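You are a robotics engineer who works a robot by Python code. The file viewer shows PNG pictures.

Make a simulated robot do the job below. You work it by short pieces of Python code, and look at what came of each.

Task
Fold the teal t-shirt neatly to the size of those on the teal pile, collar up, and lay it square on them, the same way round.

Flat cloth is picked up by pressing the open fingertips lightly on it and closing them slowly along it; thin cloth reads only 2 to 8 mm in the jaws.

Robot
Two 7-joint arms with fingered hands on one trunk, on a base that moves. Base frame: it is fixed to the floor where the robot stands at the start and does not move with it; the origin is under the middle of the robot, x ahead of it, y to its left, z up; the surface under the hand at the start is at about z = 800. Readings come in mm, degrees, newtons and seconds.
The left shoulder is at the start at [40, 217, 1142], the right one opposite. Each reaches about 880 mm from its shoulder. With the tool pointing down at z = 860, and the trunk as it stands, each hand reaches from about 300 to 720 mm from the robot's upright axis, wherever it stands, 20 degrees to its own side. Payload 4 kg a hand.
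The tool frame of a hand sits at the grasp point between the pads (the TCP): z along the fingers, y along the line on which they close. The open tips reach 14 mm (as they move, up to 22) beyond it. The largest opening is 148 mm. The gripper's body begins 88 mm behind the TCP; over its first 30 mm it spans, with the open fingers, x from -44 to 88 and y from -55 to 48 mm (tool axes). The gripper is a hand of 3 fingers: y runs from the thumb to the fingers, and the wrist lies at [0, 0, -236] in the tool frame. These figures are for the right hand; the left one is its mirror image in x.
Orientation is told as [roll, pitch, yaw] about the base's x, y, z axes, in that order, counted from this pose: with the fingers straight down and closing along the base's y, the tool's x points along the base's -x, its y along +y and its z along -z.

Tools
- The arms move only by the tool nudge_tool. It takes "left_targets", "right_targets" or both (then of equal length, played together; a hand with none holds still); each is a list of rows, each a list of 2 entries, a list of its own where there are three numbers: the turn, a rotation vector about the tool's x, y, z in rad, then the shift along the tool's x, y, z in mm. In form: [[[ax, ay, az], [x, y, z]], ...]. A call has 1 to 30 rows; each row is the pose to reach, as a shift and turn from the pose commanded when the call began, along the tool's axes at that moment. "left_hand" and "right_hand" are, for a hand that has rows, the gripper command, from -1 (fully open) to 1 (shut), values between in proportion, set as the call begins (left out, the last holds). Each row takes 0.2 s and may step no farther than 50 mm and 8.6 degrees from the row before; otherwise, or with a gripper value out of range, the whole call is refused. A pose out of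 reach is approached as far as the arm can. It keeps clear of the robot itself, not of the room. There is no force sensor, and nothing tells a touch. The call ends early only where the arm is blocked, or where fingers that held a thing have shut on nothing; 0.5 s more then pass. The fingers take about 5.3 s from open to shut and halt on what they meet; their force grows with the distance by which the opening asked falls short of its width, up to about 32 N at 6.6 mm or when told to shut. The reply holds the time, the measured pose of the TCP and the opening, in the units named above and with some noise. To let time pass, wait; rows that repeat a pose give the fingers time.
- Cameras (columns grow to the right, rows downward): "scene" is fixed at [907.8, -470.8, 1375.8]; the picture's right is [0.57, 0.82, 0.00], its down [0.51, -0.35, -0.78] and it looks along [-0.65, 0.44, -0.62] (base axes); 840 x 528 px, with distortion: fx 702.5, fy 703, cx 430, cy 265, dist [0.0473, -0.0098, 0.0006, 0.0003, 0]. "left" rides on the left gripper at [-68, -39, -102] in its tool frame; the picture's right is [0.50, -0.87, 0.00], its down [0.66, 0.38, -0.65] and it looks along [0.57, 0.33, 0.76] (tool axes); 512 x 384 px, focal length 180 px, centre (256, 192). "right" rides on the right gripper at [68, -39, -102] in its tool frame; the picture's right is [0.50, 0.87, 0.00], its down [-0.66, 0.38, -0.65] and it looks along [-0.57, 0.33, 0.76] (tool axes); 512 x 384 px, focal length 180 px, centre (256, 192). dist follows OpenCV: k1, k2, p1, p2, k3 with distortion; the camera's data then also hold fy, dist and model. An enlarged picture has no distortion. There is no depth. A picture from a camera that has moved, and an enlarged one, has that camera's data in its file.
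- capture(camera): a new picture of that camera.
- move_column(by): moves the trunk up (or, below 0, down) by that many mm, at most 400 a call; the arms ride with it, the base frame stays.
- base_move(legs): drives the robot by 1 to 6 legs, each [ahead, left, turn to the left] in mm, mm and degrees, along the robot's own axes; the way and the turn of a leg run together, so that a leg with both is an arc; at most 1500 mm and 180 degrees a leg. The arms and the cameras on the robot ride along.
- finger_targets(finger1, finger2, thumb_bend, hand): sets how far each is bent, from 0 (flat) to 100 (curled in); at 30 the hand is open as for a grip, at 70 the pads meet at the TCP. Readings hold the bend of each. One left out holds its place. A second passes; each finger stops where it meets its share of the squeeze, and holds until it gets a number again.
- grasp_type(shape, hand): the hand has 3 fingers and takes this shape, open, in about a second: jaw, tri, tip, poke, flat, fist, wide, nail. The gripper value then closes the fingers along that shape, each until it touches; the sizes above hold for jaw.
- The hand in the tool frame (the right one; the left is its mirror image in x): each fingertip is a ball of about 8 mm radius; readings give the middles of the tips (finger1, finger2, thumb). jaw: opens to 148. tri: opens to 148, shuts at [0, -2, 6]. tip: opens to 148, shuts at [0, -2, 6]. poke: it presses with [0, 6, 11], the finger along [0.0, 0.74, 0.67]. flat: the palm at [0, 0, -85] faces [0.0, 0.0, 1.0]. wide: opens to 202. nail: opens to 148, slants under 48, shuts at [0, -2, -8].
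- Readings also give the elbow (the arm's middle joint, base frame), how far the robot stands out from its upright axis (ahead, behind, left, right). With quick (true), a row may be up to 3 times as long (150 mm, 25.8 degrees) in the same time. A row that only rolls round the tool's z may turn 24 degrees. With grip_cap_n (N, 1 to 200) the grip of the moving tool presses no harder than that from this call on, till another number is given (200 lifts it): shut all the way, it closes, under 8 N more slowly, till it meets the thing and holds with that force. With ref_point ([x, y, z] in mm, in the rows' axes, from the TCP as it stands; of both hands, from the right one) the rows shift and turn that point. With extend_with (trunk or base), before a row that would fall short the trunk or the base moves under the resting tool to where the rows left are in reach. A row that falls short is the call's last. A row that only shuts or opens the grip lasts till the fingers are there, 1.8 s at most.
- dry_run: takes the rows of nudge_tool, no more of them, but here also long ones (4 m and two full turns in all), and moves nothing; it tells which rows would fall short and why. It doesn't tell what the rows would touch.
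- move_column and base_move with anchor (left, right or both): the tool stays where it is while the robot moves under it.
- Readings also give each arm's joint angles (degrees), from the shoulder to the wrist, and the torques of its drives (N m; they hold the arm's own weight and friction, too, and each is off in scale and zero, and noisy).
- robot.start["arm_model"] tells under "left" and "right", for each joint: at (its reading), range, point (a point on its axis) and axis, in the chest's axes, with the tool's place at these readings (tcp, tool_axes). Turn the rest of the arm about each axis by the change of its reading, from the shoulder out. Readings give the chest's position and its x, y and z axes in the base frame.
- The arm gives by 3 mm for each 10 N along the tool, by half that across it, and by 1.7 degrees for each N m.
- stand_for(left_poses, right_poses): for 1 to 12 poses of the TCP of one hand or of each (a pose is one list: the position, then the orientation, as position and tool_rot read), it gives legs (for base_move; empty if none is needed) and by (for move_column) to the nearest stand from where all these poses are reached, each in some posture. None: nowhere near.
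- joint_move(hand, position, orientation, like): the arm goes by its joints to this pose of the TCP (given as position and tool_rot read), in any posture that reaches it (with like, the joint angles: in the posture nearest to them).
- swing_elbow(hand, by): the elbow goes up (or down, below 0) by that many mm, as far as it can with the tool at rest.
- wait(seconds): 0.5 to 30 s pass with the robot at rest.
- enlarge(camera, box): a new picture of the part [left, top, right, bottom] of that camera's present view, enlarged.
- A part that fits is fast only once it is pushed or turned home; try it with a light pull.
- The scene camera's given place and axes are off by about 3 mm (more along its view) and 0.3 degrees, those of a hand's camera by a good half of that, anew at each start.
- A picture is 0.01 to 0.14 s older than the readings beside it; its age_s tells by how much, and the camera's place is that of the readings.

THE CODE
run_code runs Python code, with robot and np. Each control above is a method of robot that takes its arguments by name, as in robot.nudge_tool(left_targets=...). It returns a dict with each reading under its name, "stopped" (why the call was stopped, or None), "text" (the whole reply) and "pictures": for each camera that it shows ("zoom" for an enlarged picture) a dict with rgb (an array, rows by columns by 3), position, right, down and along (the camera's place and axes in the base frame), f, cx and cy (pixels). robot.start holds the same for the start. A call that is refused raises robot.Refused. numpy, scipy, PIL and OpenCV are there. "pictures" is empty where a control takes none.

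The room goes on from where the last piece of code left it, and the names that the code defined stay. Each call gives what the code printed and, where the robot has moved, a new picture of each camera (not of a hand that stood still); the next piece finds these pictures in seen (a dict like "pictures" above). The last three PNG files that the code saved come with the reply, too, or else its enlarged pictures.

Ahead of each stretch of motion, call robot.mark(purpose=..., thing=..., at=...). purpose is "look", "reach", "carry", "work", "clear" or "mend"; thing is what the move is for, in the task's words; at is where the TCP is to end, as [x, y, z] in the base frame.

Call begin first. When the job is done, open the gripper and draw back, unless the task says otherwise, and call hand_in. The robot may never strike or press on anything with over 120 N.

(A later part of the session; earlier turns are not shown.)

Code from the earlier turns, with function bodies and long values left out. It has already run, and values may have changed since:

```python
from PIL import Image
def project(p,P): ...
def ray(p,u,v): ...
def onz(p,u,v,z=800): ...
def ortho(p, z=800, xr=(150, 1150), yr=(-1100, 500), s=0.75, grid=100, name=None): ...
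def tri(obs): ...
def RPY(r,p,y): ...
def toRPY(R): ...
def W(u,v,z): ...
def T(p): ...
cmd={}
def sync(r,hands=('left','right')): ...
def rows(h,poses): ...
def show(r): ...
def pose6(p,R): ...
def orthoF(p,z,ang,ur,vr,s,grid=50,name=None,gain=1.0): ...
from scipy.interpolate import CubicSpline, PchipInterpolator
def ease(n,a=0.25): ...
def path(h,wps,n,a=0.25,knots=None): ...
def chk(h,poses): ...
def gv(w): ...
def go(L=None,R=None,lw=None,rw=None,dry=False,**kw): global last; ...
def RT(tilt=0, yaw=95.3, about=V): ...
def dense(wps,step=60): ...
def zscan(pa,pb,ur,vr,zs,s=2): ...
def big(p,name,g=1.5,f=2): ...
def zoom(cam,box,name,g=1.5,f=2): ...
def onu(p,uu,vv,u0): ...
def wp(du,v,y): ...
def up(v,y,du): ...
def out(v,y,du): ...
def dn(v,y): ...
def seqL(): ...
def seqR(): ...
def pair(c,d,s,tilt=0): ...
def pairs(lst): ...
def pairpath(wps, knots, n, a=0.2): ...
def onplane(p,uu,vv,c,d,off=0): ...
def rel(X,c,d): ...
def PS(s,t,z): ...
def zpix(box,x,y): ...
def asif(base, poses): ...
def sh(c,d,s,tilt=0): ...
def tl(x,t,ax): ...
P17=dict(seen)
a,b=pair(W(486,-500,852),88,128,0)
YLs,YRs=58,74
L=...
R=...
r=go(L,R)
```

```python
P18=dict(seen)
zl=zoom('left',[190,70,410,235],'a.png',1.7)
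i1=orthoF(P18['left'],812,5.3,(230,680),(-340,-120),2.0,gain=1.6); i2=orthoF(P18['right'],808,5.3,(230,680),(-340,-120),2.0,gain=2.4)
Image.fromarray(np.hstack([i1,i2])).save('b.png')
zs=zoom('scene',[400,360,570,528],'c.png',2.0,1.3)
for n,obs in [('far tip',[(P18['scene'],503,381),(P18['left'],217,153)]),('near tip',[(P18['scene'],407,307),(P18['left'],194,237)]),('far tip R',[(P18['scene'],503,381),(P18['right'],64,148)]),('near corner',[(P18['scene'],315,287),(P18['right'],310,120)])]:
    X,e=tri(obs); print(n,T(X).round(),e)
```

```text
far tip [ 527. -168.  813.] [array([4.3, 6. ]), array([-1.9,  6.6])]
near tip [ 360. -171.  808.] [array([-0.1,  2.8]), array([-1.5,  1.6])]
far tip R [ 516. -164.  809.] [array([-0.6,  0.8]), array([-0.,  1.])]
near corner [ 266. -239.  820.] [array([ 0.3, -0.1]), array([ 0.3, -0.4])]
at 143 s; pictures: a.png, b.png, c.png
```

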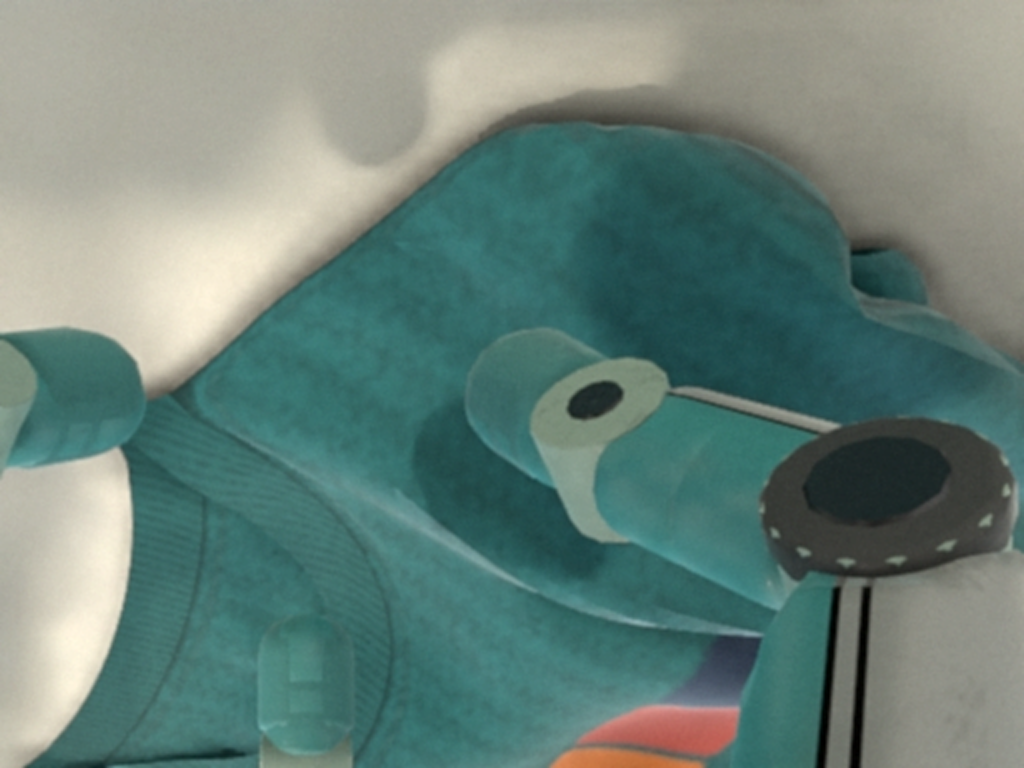

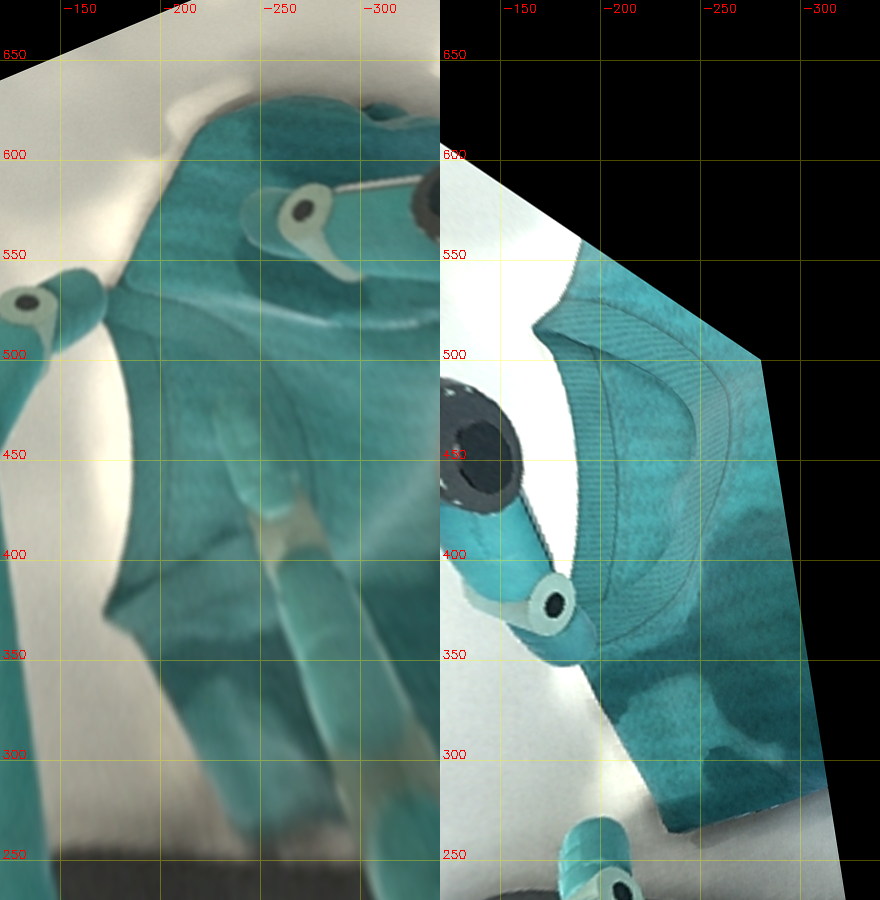

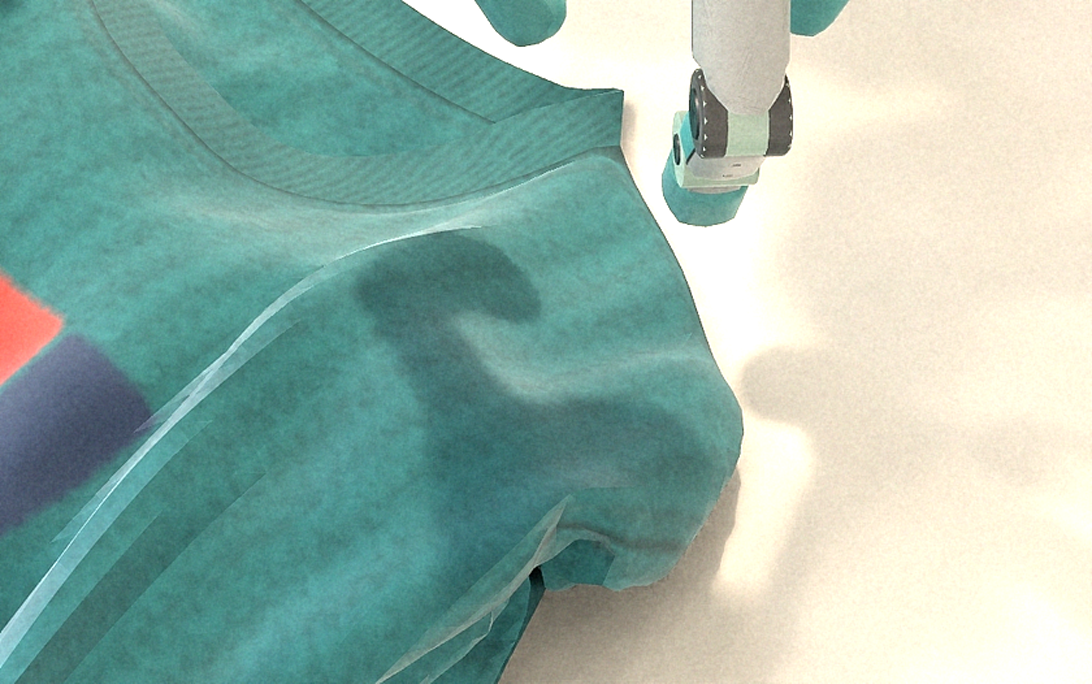

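```python
YLs=57
L=path('left',[(W(573,-201,814),RT(0,YLs))],8,a=0.45); R=path('right',[(W(318,-212,814),RT(0,YRs))],8,a=0.45)
d=go(L,R,dry=True)
if 'every row is in reach' in d['text']:
    robot.mark(purpose='reach',thing='teal t-shirt',at=W(318,-212,814).round().tolist())
    r=go(L,R)
    zoom('left',[170,70,390,260],'a.png',1.7); zoom('right',[150,70,370,260],'b.png',2.6); zoom('scene',[400,360,570,528],'c.png',2.0,1.3)
```

```text
{'left': (np.float64(15.4), np.float64(0.2)), 'right': (np.float64(15.4), np.float64(0.0))}
every row is in reach
left fingertips at the last pose, as now bent (base frame): [[591.0, -112.0, 809.0], [558.0, -164.0, 809.0], [620.0, -167.0, 809.0]]
right fingertips at the last pose, as now bent (base frame): [[310.0, -206.0, 809.0], [327.0, -147.0, 808.0], [370.0, -191.0, 808.0]]
t 144.5 stopped None base [27.4, -222.4, -0.0] chest [34.7, -223.6, 1142.2]
left [588.7, -147.6, 816.4] uvz [ 572.5 -201.3  816.4] [-0.3, 0.1, 56.9] w 56.4 tips [[-30.2, 18.7, 6.6], [31.6, 17.9, 5.5], [-0.2, -36.3, 6.3]] bend [55.0, 55.0, 55.0] 
   q [89.3, 17.1, -106.0, 78.3, -113.2, 87.6, 2.3] tq [19.28, 0.25, 5.03, -0.35, 0.32, -0.03, 0.08] elbow [427.0, 72.0, 1129.9]
right [335.4, -182.4, 816.0] uvz [ 317.1 -212.6  816. ] [0.0, -0.1, 74.1] w 57.5 tips [[31.0, 17.8, 5.2], [-31.9, 18.9, 6.6], [0.4, -35.6, 6.4]] bend [55.0, 55.0, 55.0] 
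   q [72.1, 5.8, -91.0, 120.9, -147.5, 119.2, 89.7] tq [10.6, -0.77, 5.21, 2.14, -0.06, 0.01, -0.03] elbow [418.0, -447.0, 1030.0]
left meas-cmd [-0.4 -0.4  2.4]
right meas-cmd [-0.8 -0.7  2. ]
at 145 s; pictures: scene, right, left, a.png, b.png, c.png
```

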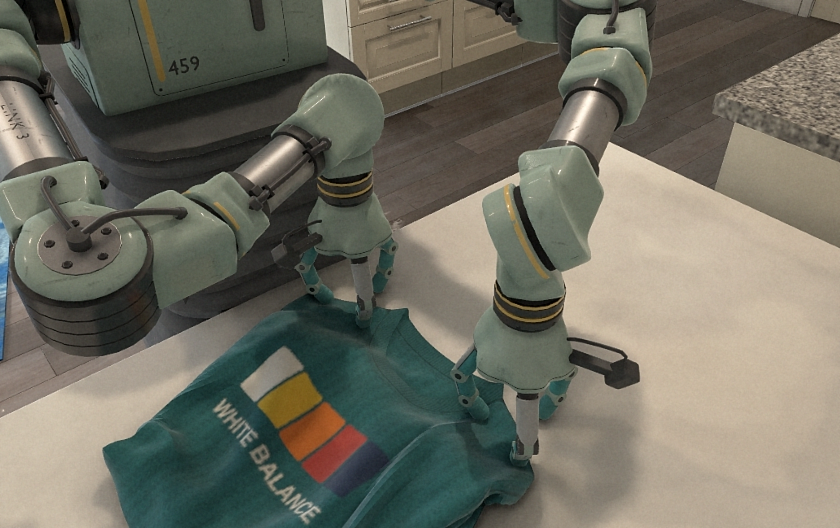

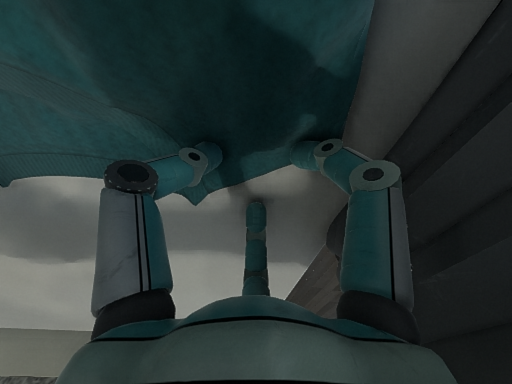

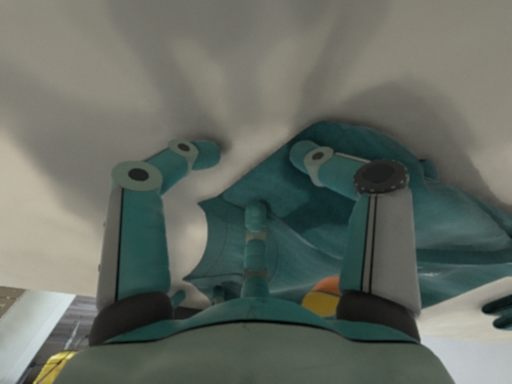

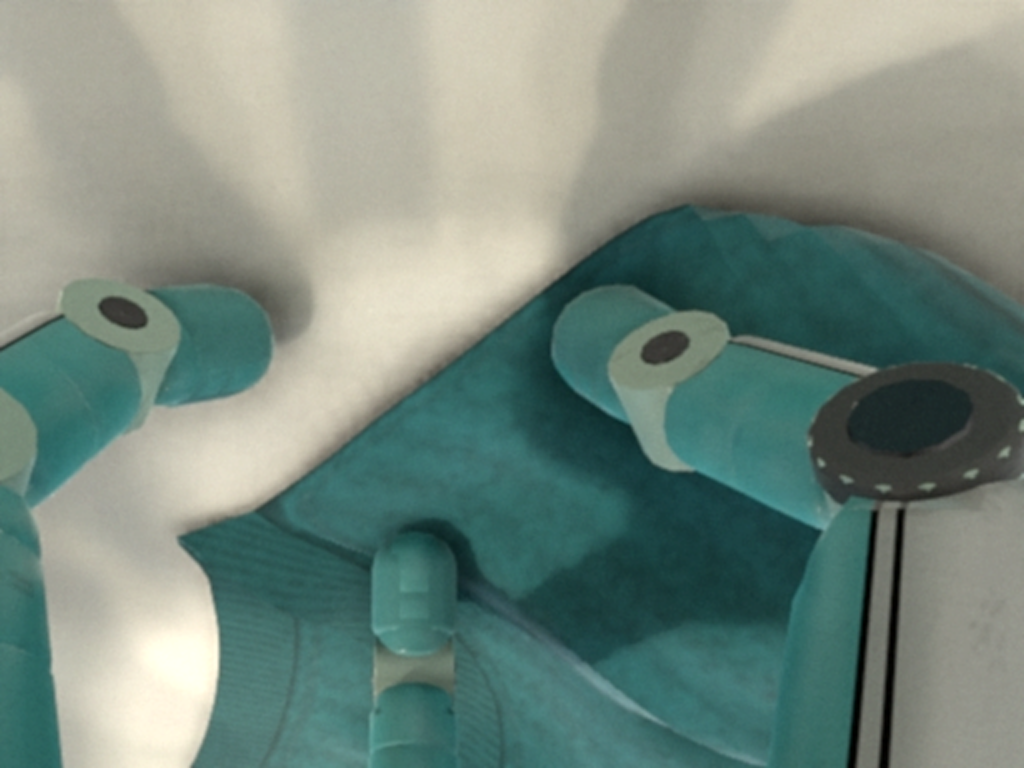

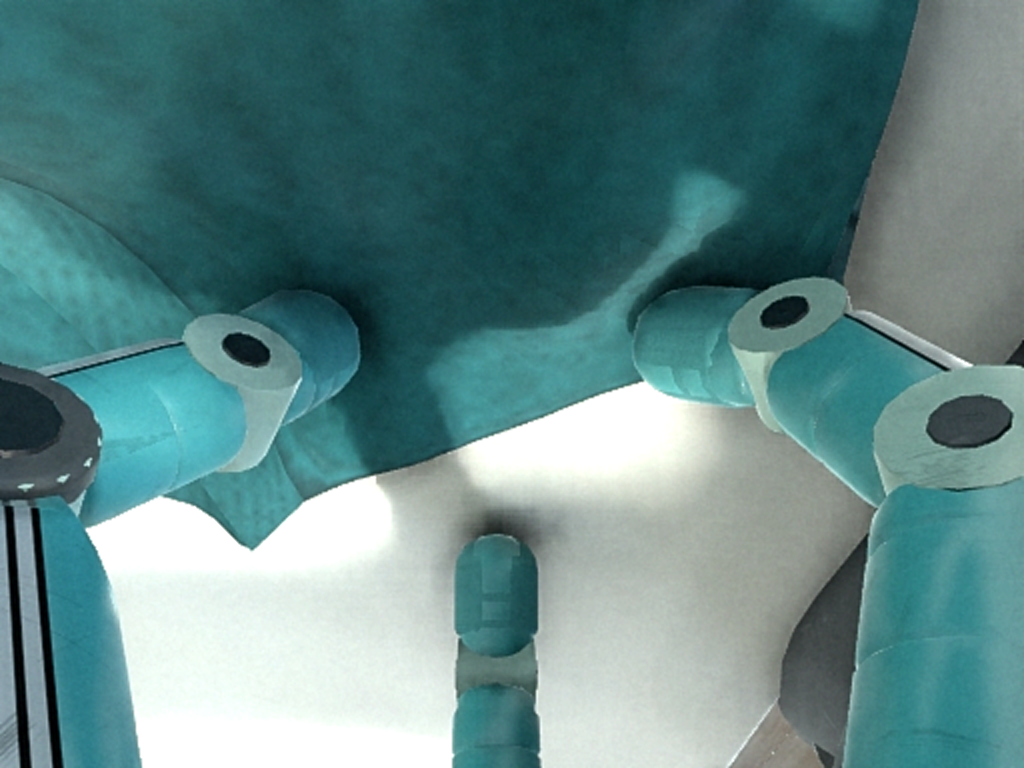

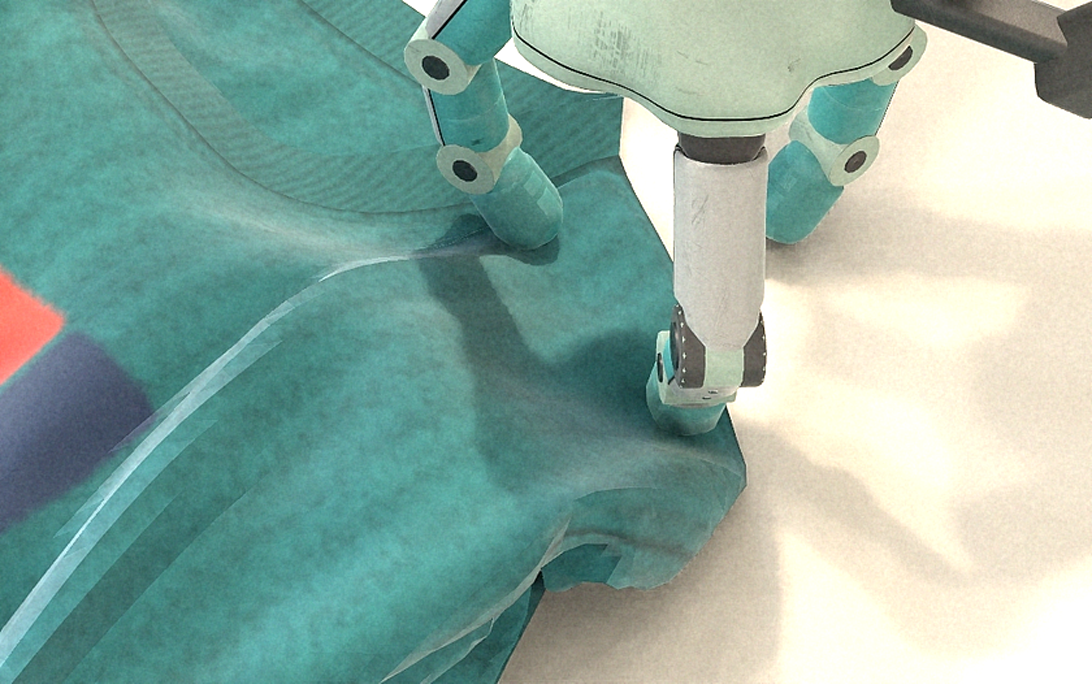

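```python
robot.mark(purpose='work',thing='teal t-shirt',at=W(339,-221,814).round().tolist())
L=path('left',[(W(551,-210,814),RT(0,YLs))],11,a=0.1); R=path('right',[(W(339,-221,814),RT(0,YRs))],11,a=0.1)
d=go(L,R,dry=True)
if 'every row is in reach' in d['text']:
    r=go(L+L[-1:],R+R[-1:],lw=0,rw=0)
    zoom('left',[170,70,390,260],'a.png',1.7); zoom('right',[150,70,370,260],'b.png',2.6)
```

```text
{'left': (np.float64(2.4), np.float64(0.0)), 'right': (np.float64(2.3), np.float64(0.0))}
every row is in reach
left fingertips at the last pose, as now bent (base frame): [[570.0, -123.0, 809.0], [536.0, -175.0, 809.0], [599.0, -178.0, 809.0]]
right fingertips at the last pose, as now bent (base frame): [[332.0, -213.0, 808.0], [348.0, -154.0, 808.0], [392.0, -198.0, 808.0]]
t 147.8 stopped None base [27.3, -222.4, -0.0] chest [33.9, -223.4, 1142.1]
left [568.7, -158.3, 817.4] uvz [ 551.6 -210.2  817.4] [-0.4, 0.0, 57.0] w 0.0 tips [[-7.3, 4.4, 7.1], [8.5, 5.5, 6.0], [0.7, -9.1, 6.7]] bend [70.0, 69.0, 70.0] 
   q [89.5, 17.4, -105.8, 83.4, -114.6, 87.6, 7.4] tq [18.21, -0.21, 4.24, 0.08, 0.44, 0.07, 0.14] elbow [426.9, 74.0, 1131.0]
right [356.8, -187.9, 817.5] uvz [ 337.9 -220.1  817.5] [-0.1, -0.1, 74.1] w 0.0 tips [[6.3, 2.7, 7.2], [-4.5, 1.5, 7.6], [0.0, -13.7, 5.2]] bend [70.0, 70.0, 67.0] 
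   q [73.1, 7.6, -90.3, 118.3, -146.0, 117.6, 86.2] tq [10.4, 0.35, 4.21, 2.07, -0.23, 0.1, -0.01] elbow [420.0, -459.0, 1036.0]
left meas-cmd [ 0.7 -0.1  3.4]
right meas-cmd [-1.2  0.8  3.5]
at 148 s; pictures: scene, right, left, a.png, b.png
```

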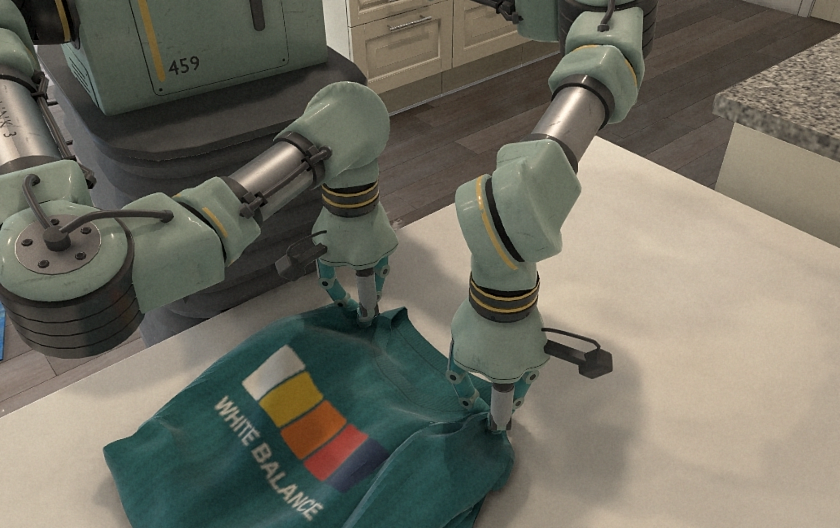

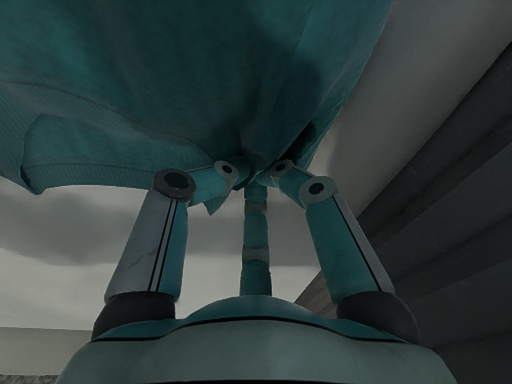

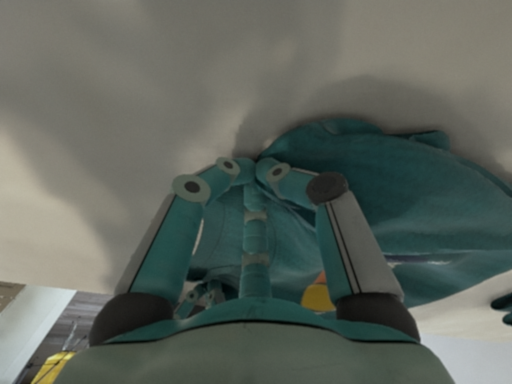

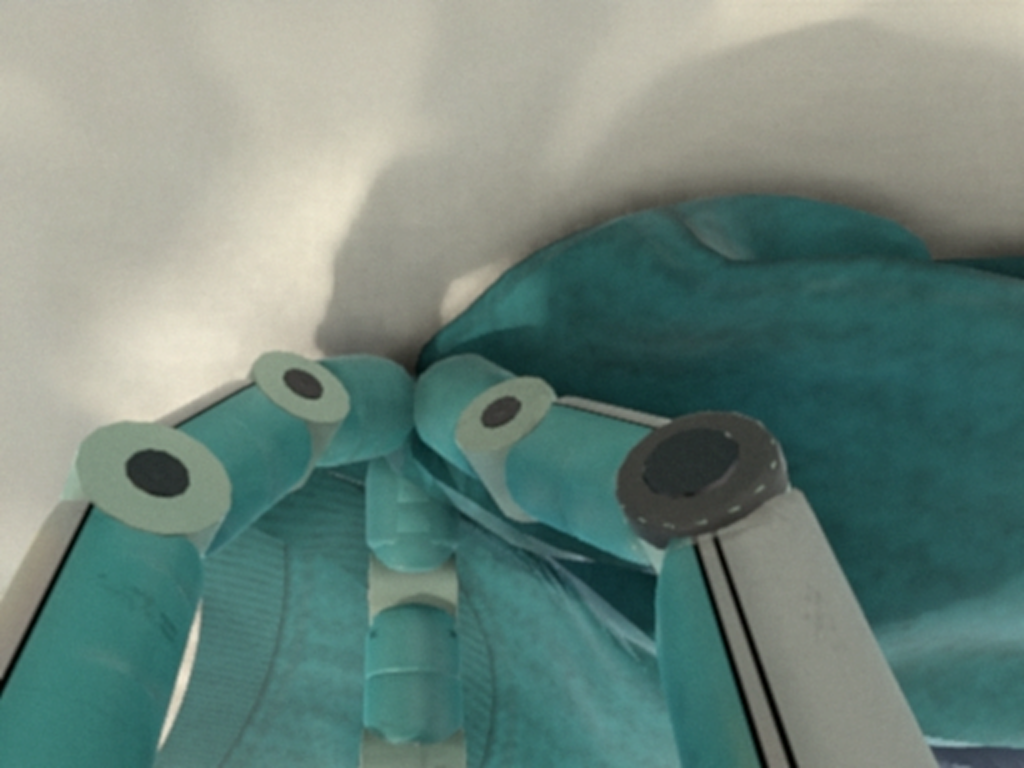

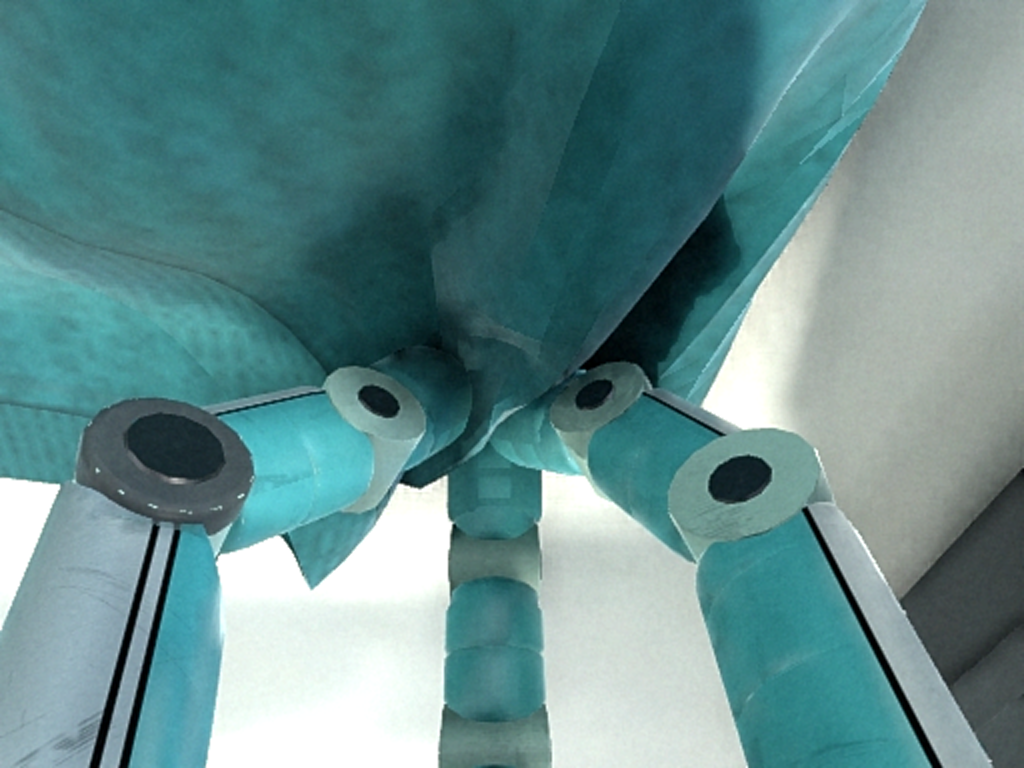

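```python
cS=(cmd['left'][0]+cmd['right'][0])/2; dv=cmd['left'][0]-cmd['right'][0]; sS=np.linalg.norm(dv)/2; aS=np.degrees(np.arctan2(dv[1],dv[0])); print(T(cS),sS,aS)
def shp(c,rot,s,tL,tR):
    a=np.radians(aS+rot); e=np.array([np.cos(a),np.sin(a),0]); c=np.asarray(c,float)
    return (c+s*e,RT(tL,YLs+rot)),(c-s*e,RT(tR,YRs+rot))
def shpath(wps,knots,n,a=0.2):
    A=np.array([list(w[0])+list(w[1:]) for w in wps],float)
    B=PchipInterpolator(knots,A)(np.clip(ease(n,a),0,1)); q=[shp(b[:3],*b[3:]) for b in B]
    return [x for x,y in q],[y for x,y in q]
base_l=[(W(447,-225,880),0,sS,0,0),(W(470,-270,1050),15,sS,10,5),(W(510,-310,1250),35,sS,35,25)]
for top,laid in (((W(540,-330,1490),45,sS,68,60),(W(430,-200,1365),45,sS,50,45)),((W(560,-330,1490),55,sS,70,65),(W(430,-230,1365),55,sS,50,50))):
    q=[shp(*w) for w in base_l+[top,laid]]
    t=robot.dry_run(left_targets=rows('left',[x for x,y in q]),right_targets=rows('right',[y for x,y in q]))['text']
    print([l for l in t.split('\n') if 'fingertips' not in l])
```

```text
[ 445.  -215.5  814. ] 106.14259277029178 8.270230607196517
['every row is in reach']
['every row is in reach']
at 148 s; pictures: scene
```

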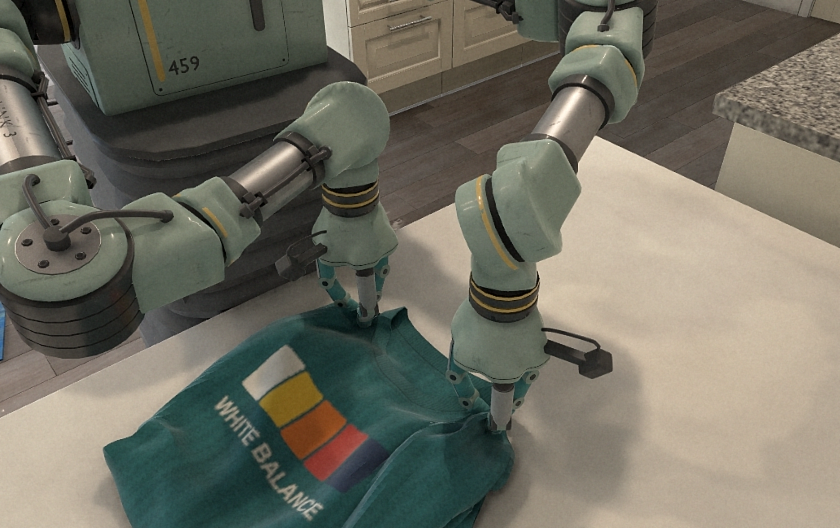

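```python
s0=(cS,0,sS,0,0)
wps=[s0,(W(447,-228,885),1,sS,0,0),(W(470,-275,1050),15,sS,10,5),(W(510,-315,1250),35,sS,33,24)]
L,R=shpath(wps,[0,.17,.55,1],22)
d=go(L,R,dry=True)
if 'every row is in reach' in d['text']:
    robot.mark(purpose='mend',thing='teal t-shirt',at=R[-1][0].round().tolist())
    r=go(L,R); s0=wps[-1]
```

```text
{'left': (np.float64(25.5), np.float64(4.1)), 'right': (np.float64(28.2), np.float64(3.8))}
every row is in reach
left fingertips at the last pose, as now bent (base frame): [[612.0, -186.0, 1244.0], [612.0, -202.0, 1243.0], [623.0, -193.0, 1251.0]]
right fingertips at the last pose, as now bent (base frame): [[460.0, -346.0, 1243.0], [458.0, -336.0, 1241.0], [472.0, -336.0, 1250.0]]
t 153.7 stopped None base [27.4, -222.4, -0.0] chest [34.7, -224.6, 1142.4]
left [611.5, -193.7, 1252.0] uvz [ 591.  -249.4 1252. ] [-33.1, -1.7, 92.6] w 0.0 tips [[-7.3, 4.4, 7.1], [8.7, 5.6, 6.2], [0.7, -9.1, 6.7]] bend [70.0, 69.0, 70.0] 
   q [131.0, 10.9, -96.6, 75.6, -117.5, 108.7, 30.5] tq [16.99, 2.91, 4.27, -2.62, -0.44, -0.51, 0.07] elbow [347.0, 32.0, 1379.0]
right [457.4, -340.4, 1249.9] uvz [ 424.  -381.2 1249.9] [-23.8, 5.4, 107.9] w 0.0 tips [[4.2, 2.7, 6.5], [-4.5, 1.5, 7.6], [-0.2, -13.5, 5.6]] bend [71.0, 70.0, 67.0] 
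   q [130.1, 31.1, -77.9, 106.0, -116.9, 129.0, 14.0] tq [9.87, -2.03, 5.8, -1.7, -0.35, -0.27, 0.08] elbow [316.0, -604.0, 1359.0]
left meas-cmd [-2.7  0.1  2. ]
right meas-cmd [-2.2 -1.1 -0.1]
at 154 s; pictures: scene, right, left
```

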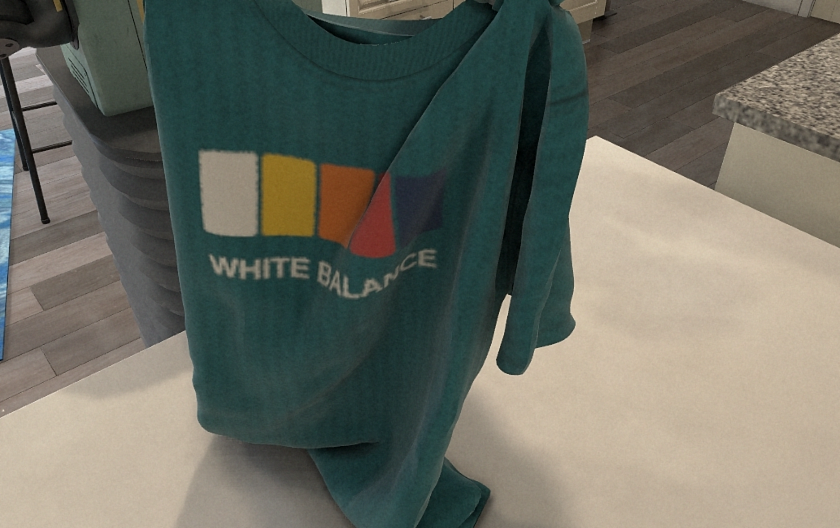

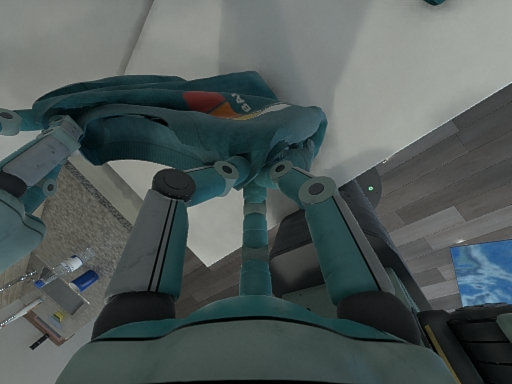

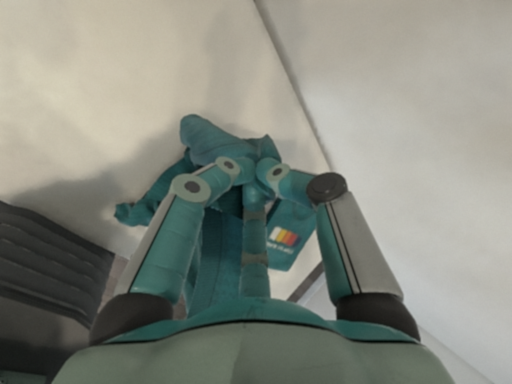

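```python
wps=[s0,(W(540,-330,1492),45,sS+2,66,58)]
L,R=shpath(wps,[0,1],13,a=0.25)
d=go(L,R,dry=True)
if 'every row is in reach' in d['text']:
    robot.mark(purpose='mend',thing='teal t-shirt',at=R[-1][0].round().tolist())
    r=go(L,R); s0=wps[-1]
```

```text
{'left': (np.float64(24.9), np.float64(3.5)), 'right': (np.float64(25.4), np.float64(3.6))}
every row is in reach
left fingertips at the last pose, as now bent (base frame): [[633.0, -185.0, 1486.0], [634.0, -201.0, 1487.0], [639.0, -190.0, 1499.0]]
right fingertips at the last pose, as now bent (base frame): [[506.0, -371.0, 1488.0], [506.0, -363.0, 1485.0], [512.0, -361.0, 1499.0]]
t 157.6 stopped None base [27.4, -222.4, -0.0] chest [34.0, -224.9, 1141.4]
left [629.6, -192.0, 1494.0] uvz [ 609.2 -249.3 1494. ] [-66.4, 6.2, 97.8] w 0.0 tips [[-7.5, 2.2, 6.6], [8.3, 5.8, 6.5], [0.7, -9.1, 6.7]] bend [70.0, 69.0, 70.0] 
   q [145.4, 4.2, -95.8, 56.3, -128.8, 98.6, 32.3] tq [14.92, 4.62, 2.5, -3.24, -0.81, -0.86, 0.07] elbow [280.1, -10.0, 1442.0]
right [501.3, -367.5, 1491.9] uvz [ 465.2 -412.2 1491.9] [-56.1, 19.8, 108.5] w 0.0 tips [[4.2, 2.7, 6.5], [-5.6, 0.8, 8.7], [-0.2, -13.5, 5.6]] bend [71.0, 70.0, 67.0] 
   q [149.3, 28.3, -80.7, 81.7, -127.5, 117.9, -12.5] tq [7.63, -2.0, 4.72, -1.87, -0.75, -0.84, 0.08] elbow [237.0, -588.0, 1433.0]
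left meas-cmd [-3.2  0.   2. ]
right meas-cmd [-2.2 -2.1 -0.1]
at 158 s; pictures: scene, right, left
```

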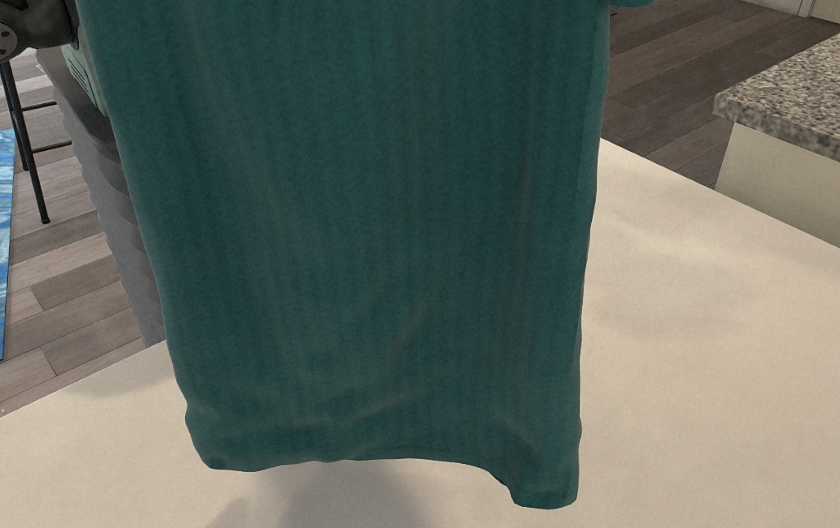

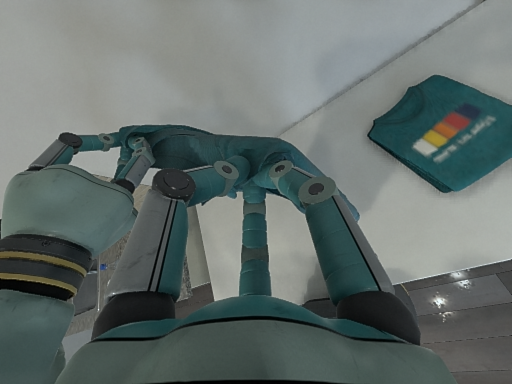

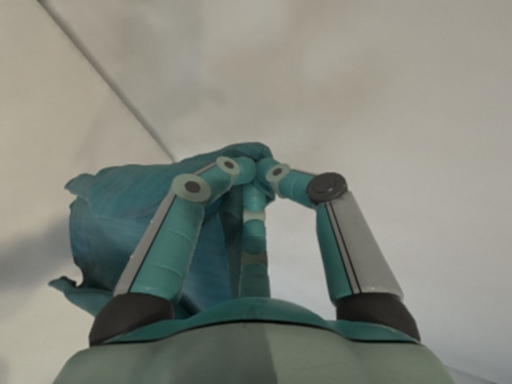

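```python
P19=dict(seen)
zoom('scene',[160,330,620,528],'a.png',2.2,1.3)
zoom('left',[20,120,280,350],'b.png',1.8)
dd=aS+45+90
for n,q in [('hem near',(212,468)),('hem mid',(370,459)),('hem',(480,468)),('hem far',(520,505)),('hem far2',(577,500))]:
    print(n,[onplane(P19['scene'],*q,s0[0],dd,o).tolist() for o in(-60,-30,0,30)])
for z in (830,860): print(z,[T(onz(P19['left'],*q,z)).round().tolist() for q in((64,186),(70,240),(48,284),(80,275))])
```

```text
hem near [[-60.0, 133.0, 909.0], [-30.0, 150.0, 866.0], [0.0, 167.0, 823.0], [30.0, 183.0, 781.0]]
hem mid [[-60.0, 9.0, 926.0], [-30.0, 14.0, 885.0], [0.0, 20.0, 843.0], [30.0, 25.0, 802.0]]
hem [[-60.0, -75.0, 919.0], [-30.0, -77.0, 877.0], [0.0, -80.0, 835.0], [30.0, -82.0, 793.0]]
hem far [[-60.0, -109.0, 872.0], [-30.0, -114.0, 826.0], [0.0, -120.0, 780.0], [30.0, -125.0, 734.0]]
hem far2 [[-60.0, -153.0, 882.0], [-30.0, -163.0, 837.0], [0.0, -172.0, 792.0], [30.0, -182.0, 746.0]]
830 [[644.0, -257.0, 830.0], [540.0, -373.0, 830.0], [433.0, -418.0, 830.0], [476.0, -463.0, 830.0]]
860 [[639.0, -253.0, 860.0], [540.0, -365.0, 860.0], [437.0, -408.0, 860.0], [479.0, -451.0, 860.0]]
at 163 s; pictures: a.png, b.png
```

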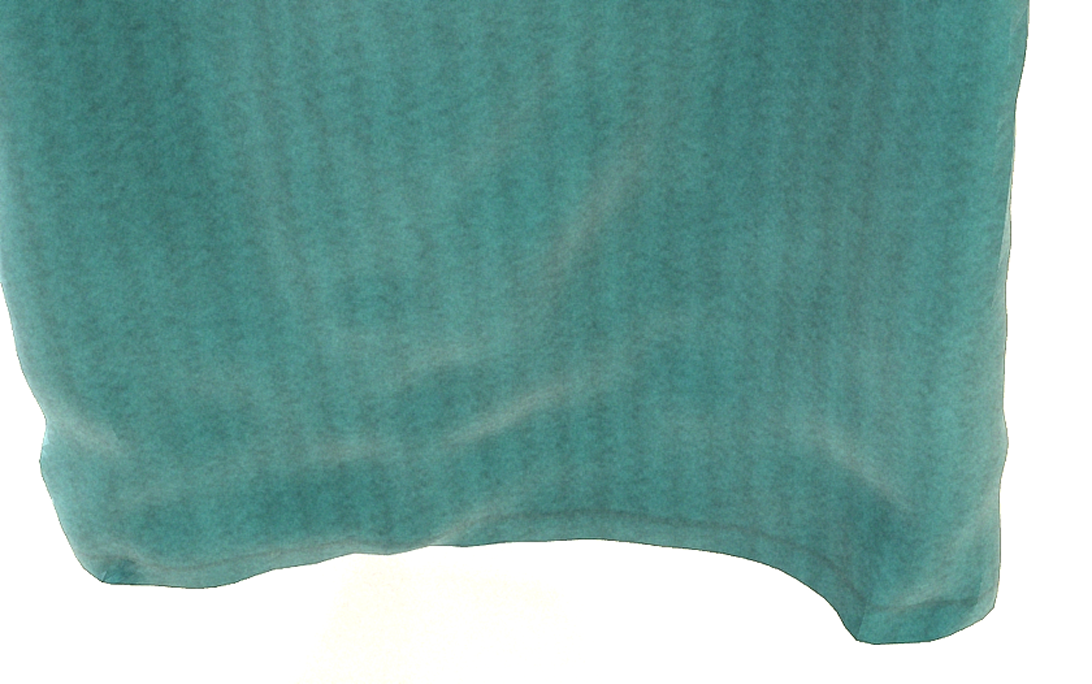

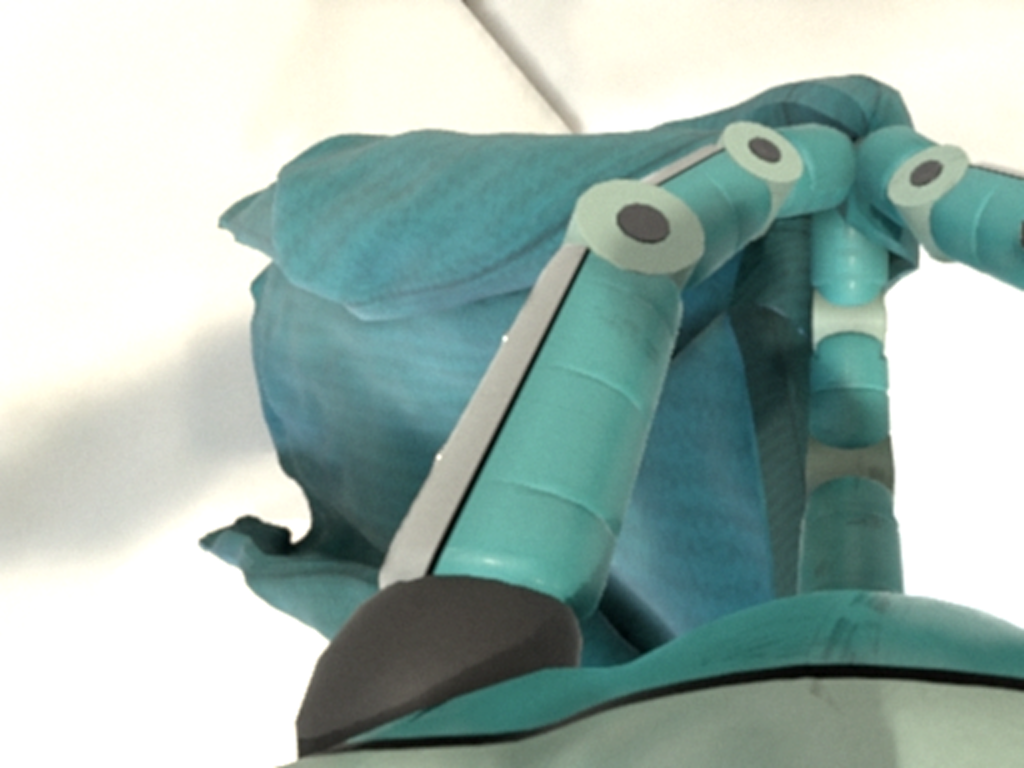

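```python
c0=s0[0]
wps=[s0,(c0+[-55,-40,-45],43,sS+2,62,56),(c0+[-125,-45,-100],41,sS+2,56,52),(c0+[-172,-10,-150],40,sS+2,50,47)]
L,R=shpath(wps,[0,.33,.68,1],14,a=0.2)
d=go(L,R,dry=True)
if 'every row is in reach' in d['text']:
    robot.mark(purpose='mend',thing='teal t-shirt',at=R[-1][0].round().tolist())
    r=go(L,R); s0=wps[-1]
```

```text
{'left': (np.float64(23.0), np.float64(1.7)), 'right': (np.float64(24.1), np.float64(1.4))}
every row is in reach
left fingertips at the last pose, as now bent (base frame): [[468.0, -201.0, 1336.0], [467.0, -216.0, 1334.0], [477.0, -206.0, 1345.0]]
right fingertips at the last pose, as now bent (base frame): [[326.0, -375.0, 1336.0], [326.0, -366.0, 1334.0], [335.0, -365.0, 1346.0]]
t 166.5 stopped None base [27.4, -222.4, -0.0] chest [33.0, -225.0, 1141.6]
left [465.5, -207.8, 1342.7] uvz [ 444.3 -249.9 1342.7] [-50.3, 1.2, 96.4] w 0.0 tips [[-7.5, 2.2, 6.6], [8.3, 5.8, 6.5], [0.7, -9.1, 6.7]] bend [70.0, 69.0, 70.0] 
   q [148.6, 14.0, -89.3, 100.1, -121.4, 117.3, 51.9] tq [11.35, 3.27, 2.53, -4.7, -0.52, -0.37, 0.03] elbow [258.0, 52.0, 1451.0]
right [322.0, -371.1, 1341.4] uvz [ 286.3 -399.3 1341.4] [-45.7, 13.5, 108.5] w 0.0 tips [[4.2, 2.7, 6.5], [-5.2, 2.5, 8.4], [-0.2, -13.5, 5.6]] bend [71.0, 70.0, 67.0] 
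   q [149.9, 37.8, -65.8, 122.0, -113.7, 135.2, 18.4] tq [5.47, -3.98, 2.27, -3.65, -0.6, -0.34, 0.02] elbow [212.0, -643.0, 1413.0]
left meas-cmd [-2.7  0.2  0.7]
right meas-cmd [-2.2 -1.7 -0.6]
at 167 s; pictures: scene, right, left
```

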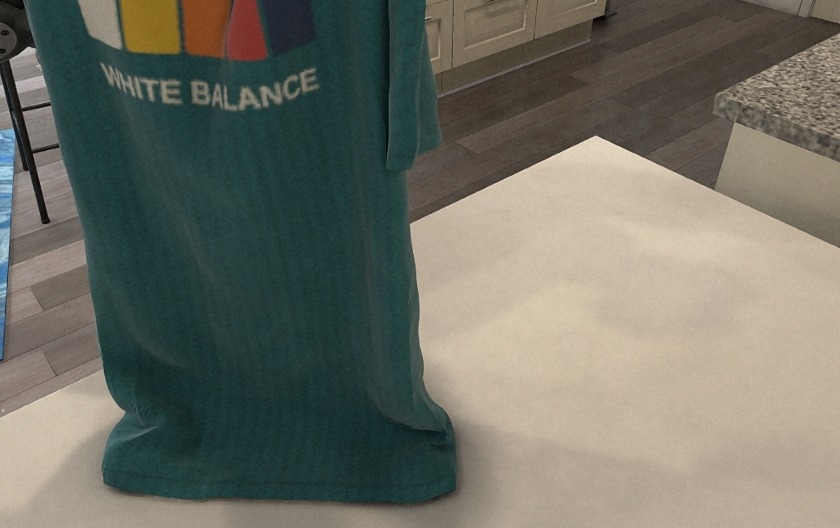

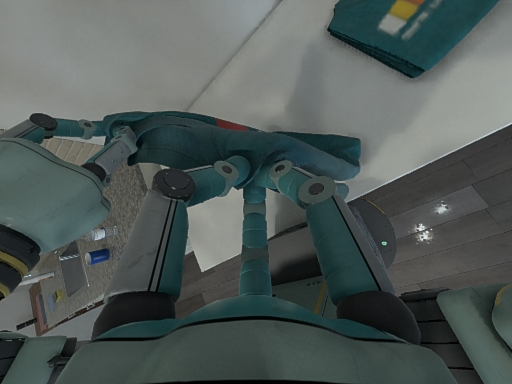

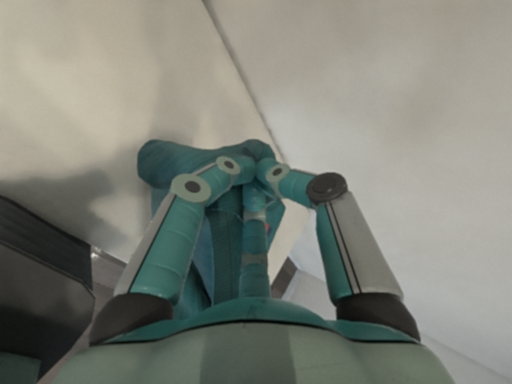

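```python
P20=dict(seen)
zoom('scene',[330,380,500,520],'a.png',2.4,1.3)
zoom('scene',[80,370,480,528],'b.png',2.4,1.3)
orthoF(P20['scene'],808,5.3,(250,680),(-600,-150),2.0,gain=2.0,name='c.png')
for q in((103,485),(200,499),(300,501),(400,503),(455,490),(455,430)): print(q,T(onz(P20['scene'],*q,806)).round())
```

```text
(103, 485) [ 367. -535.  806.]
(200, 499) [ 438. -474.  806.]
(300, 501) [ 499. -406.  806.]
(400, 503) [ 559. -337.  806.]
(455, 490) [ 581. -290.  806.]
(455, 430) [ 530. -244.  806.]
at 172 s; pictures: a.png, b.png, c.png
```

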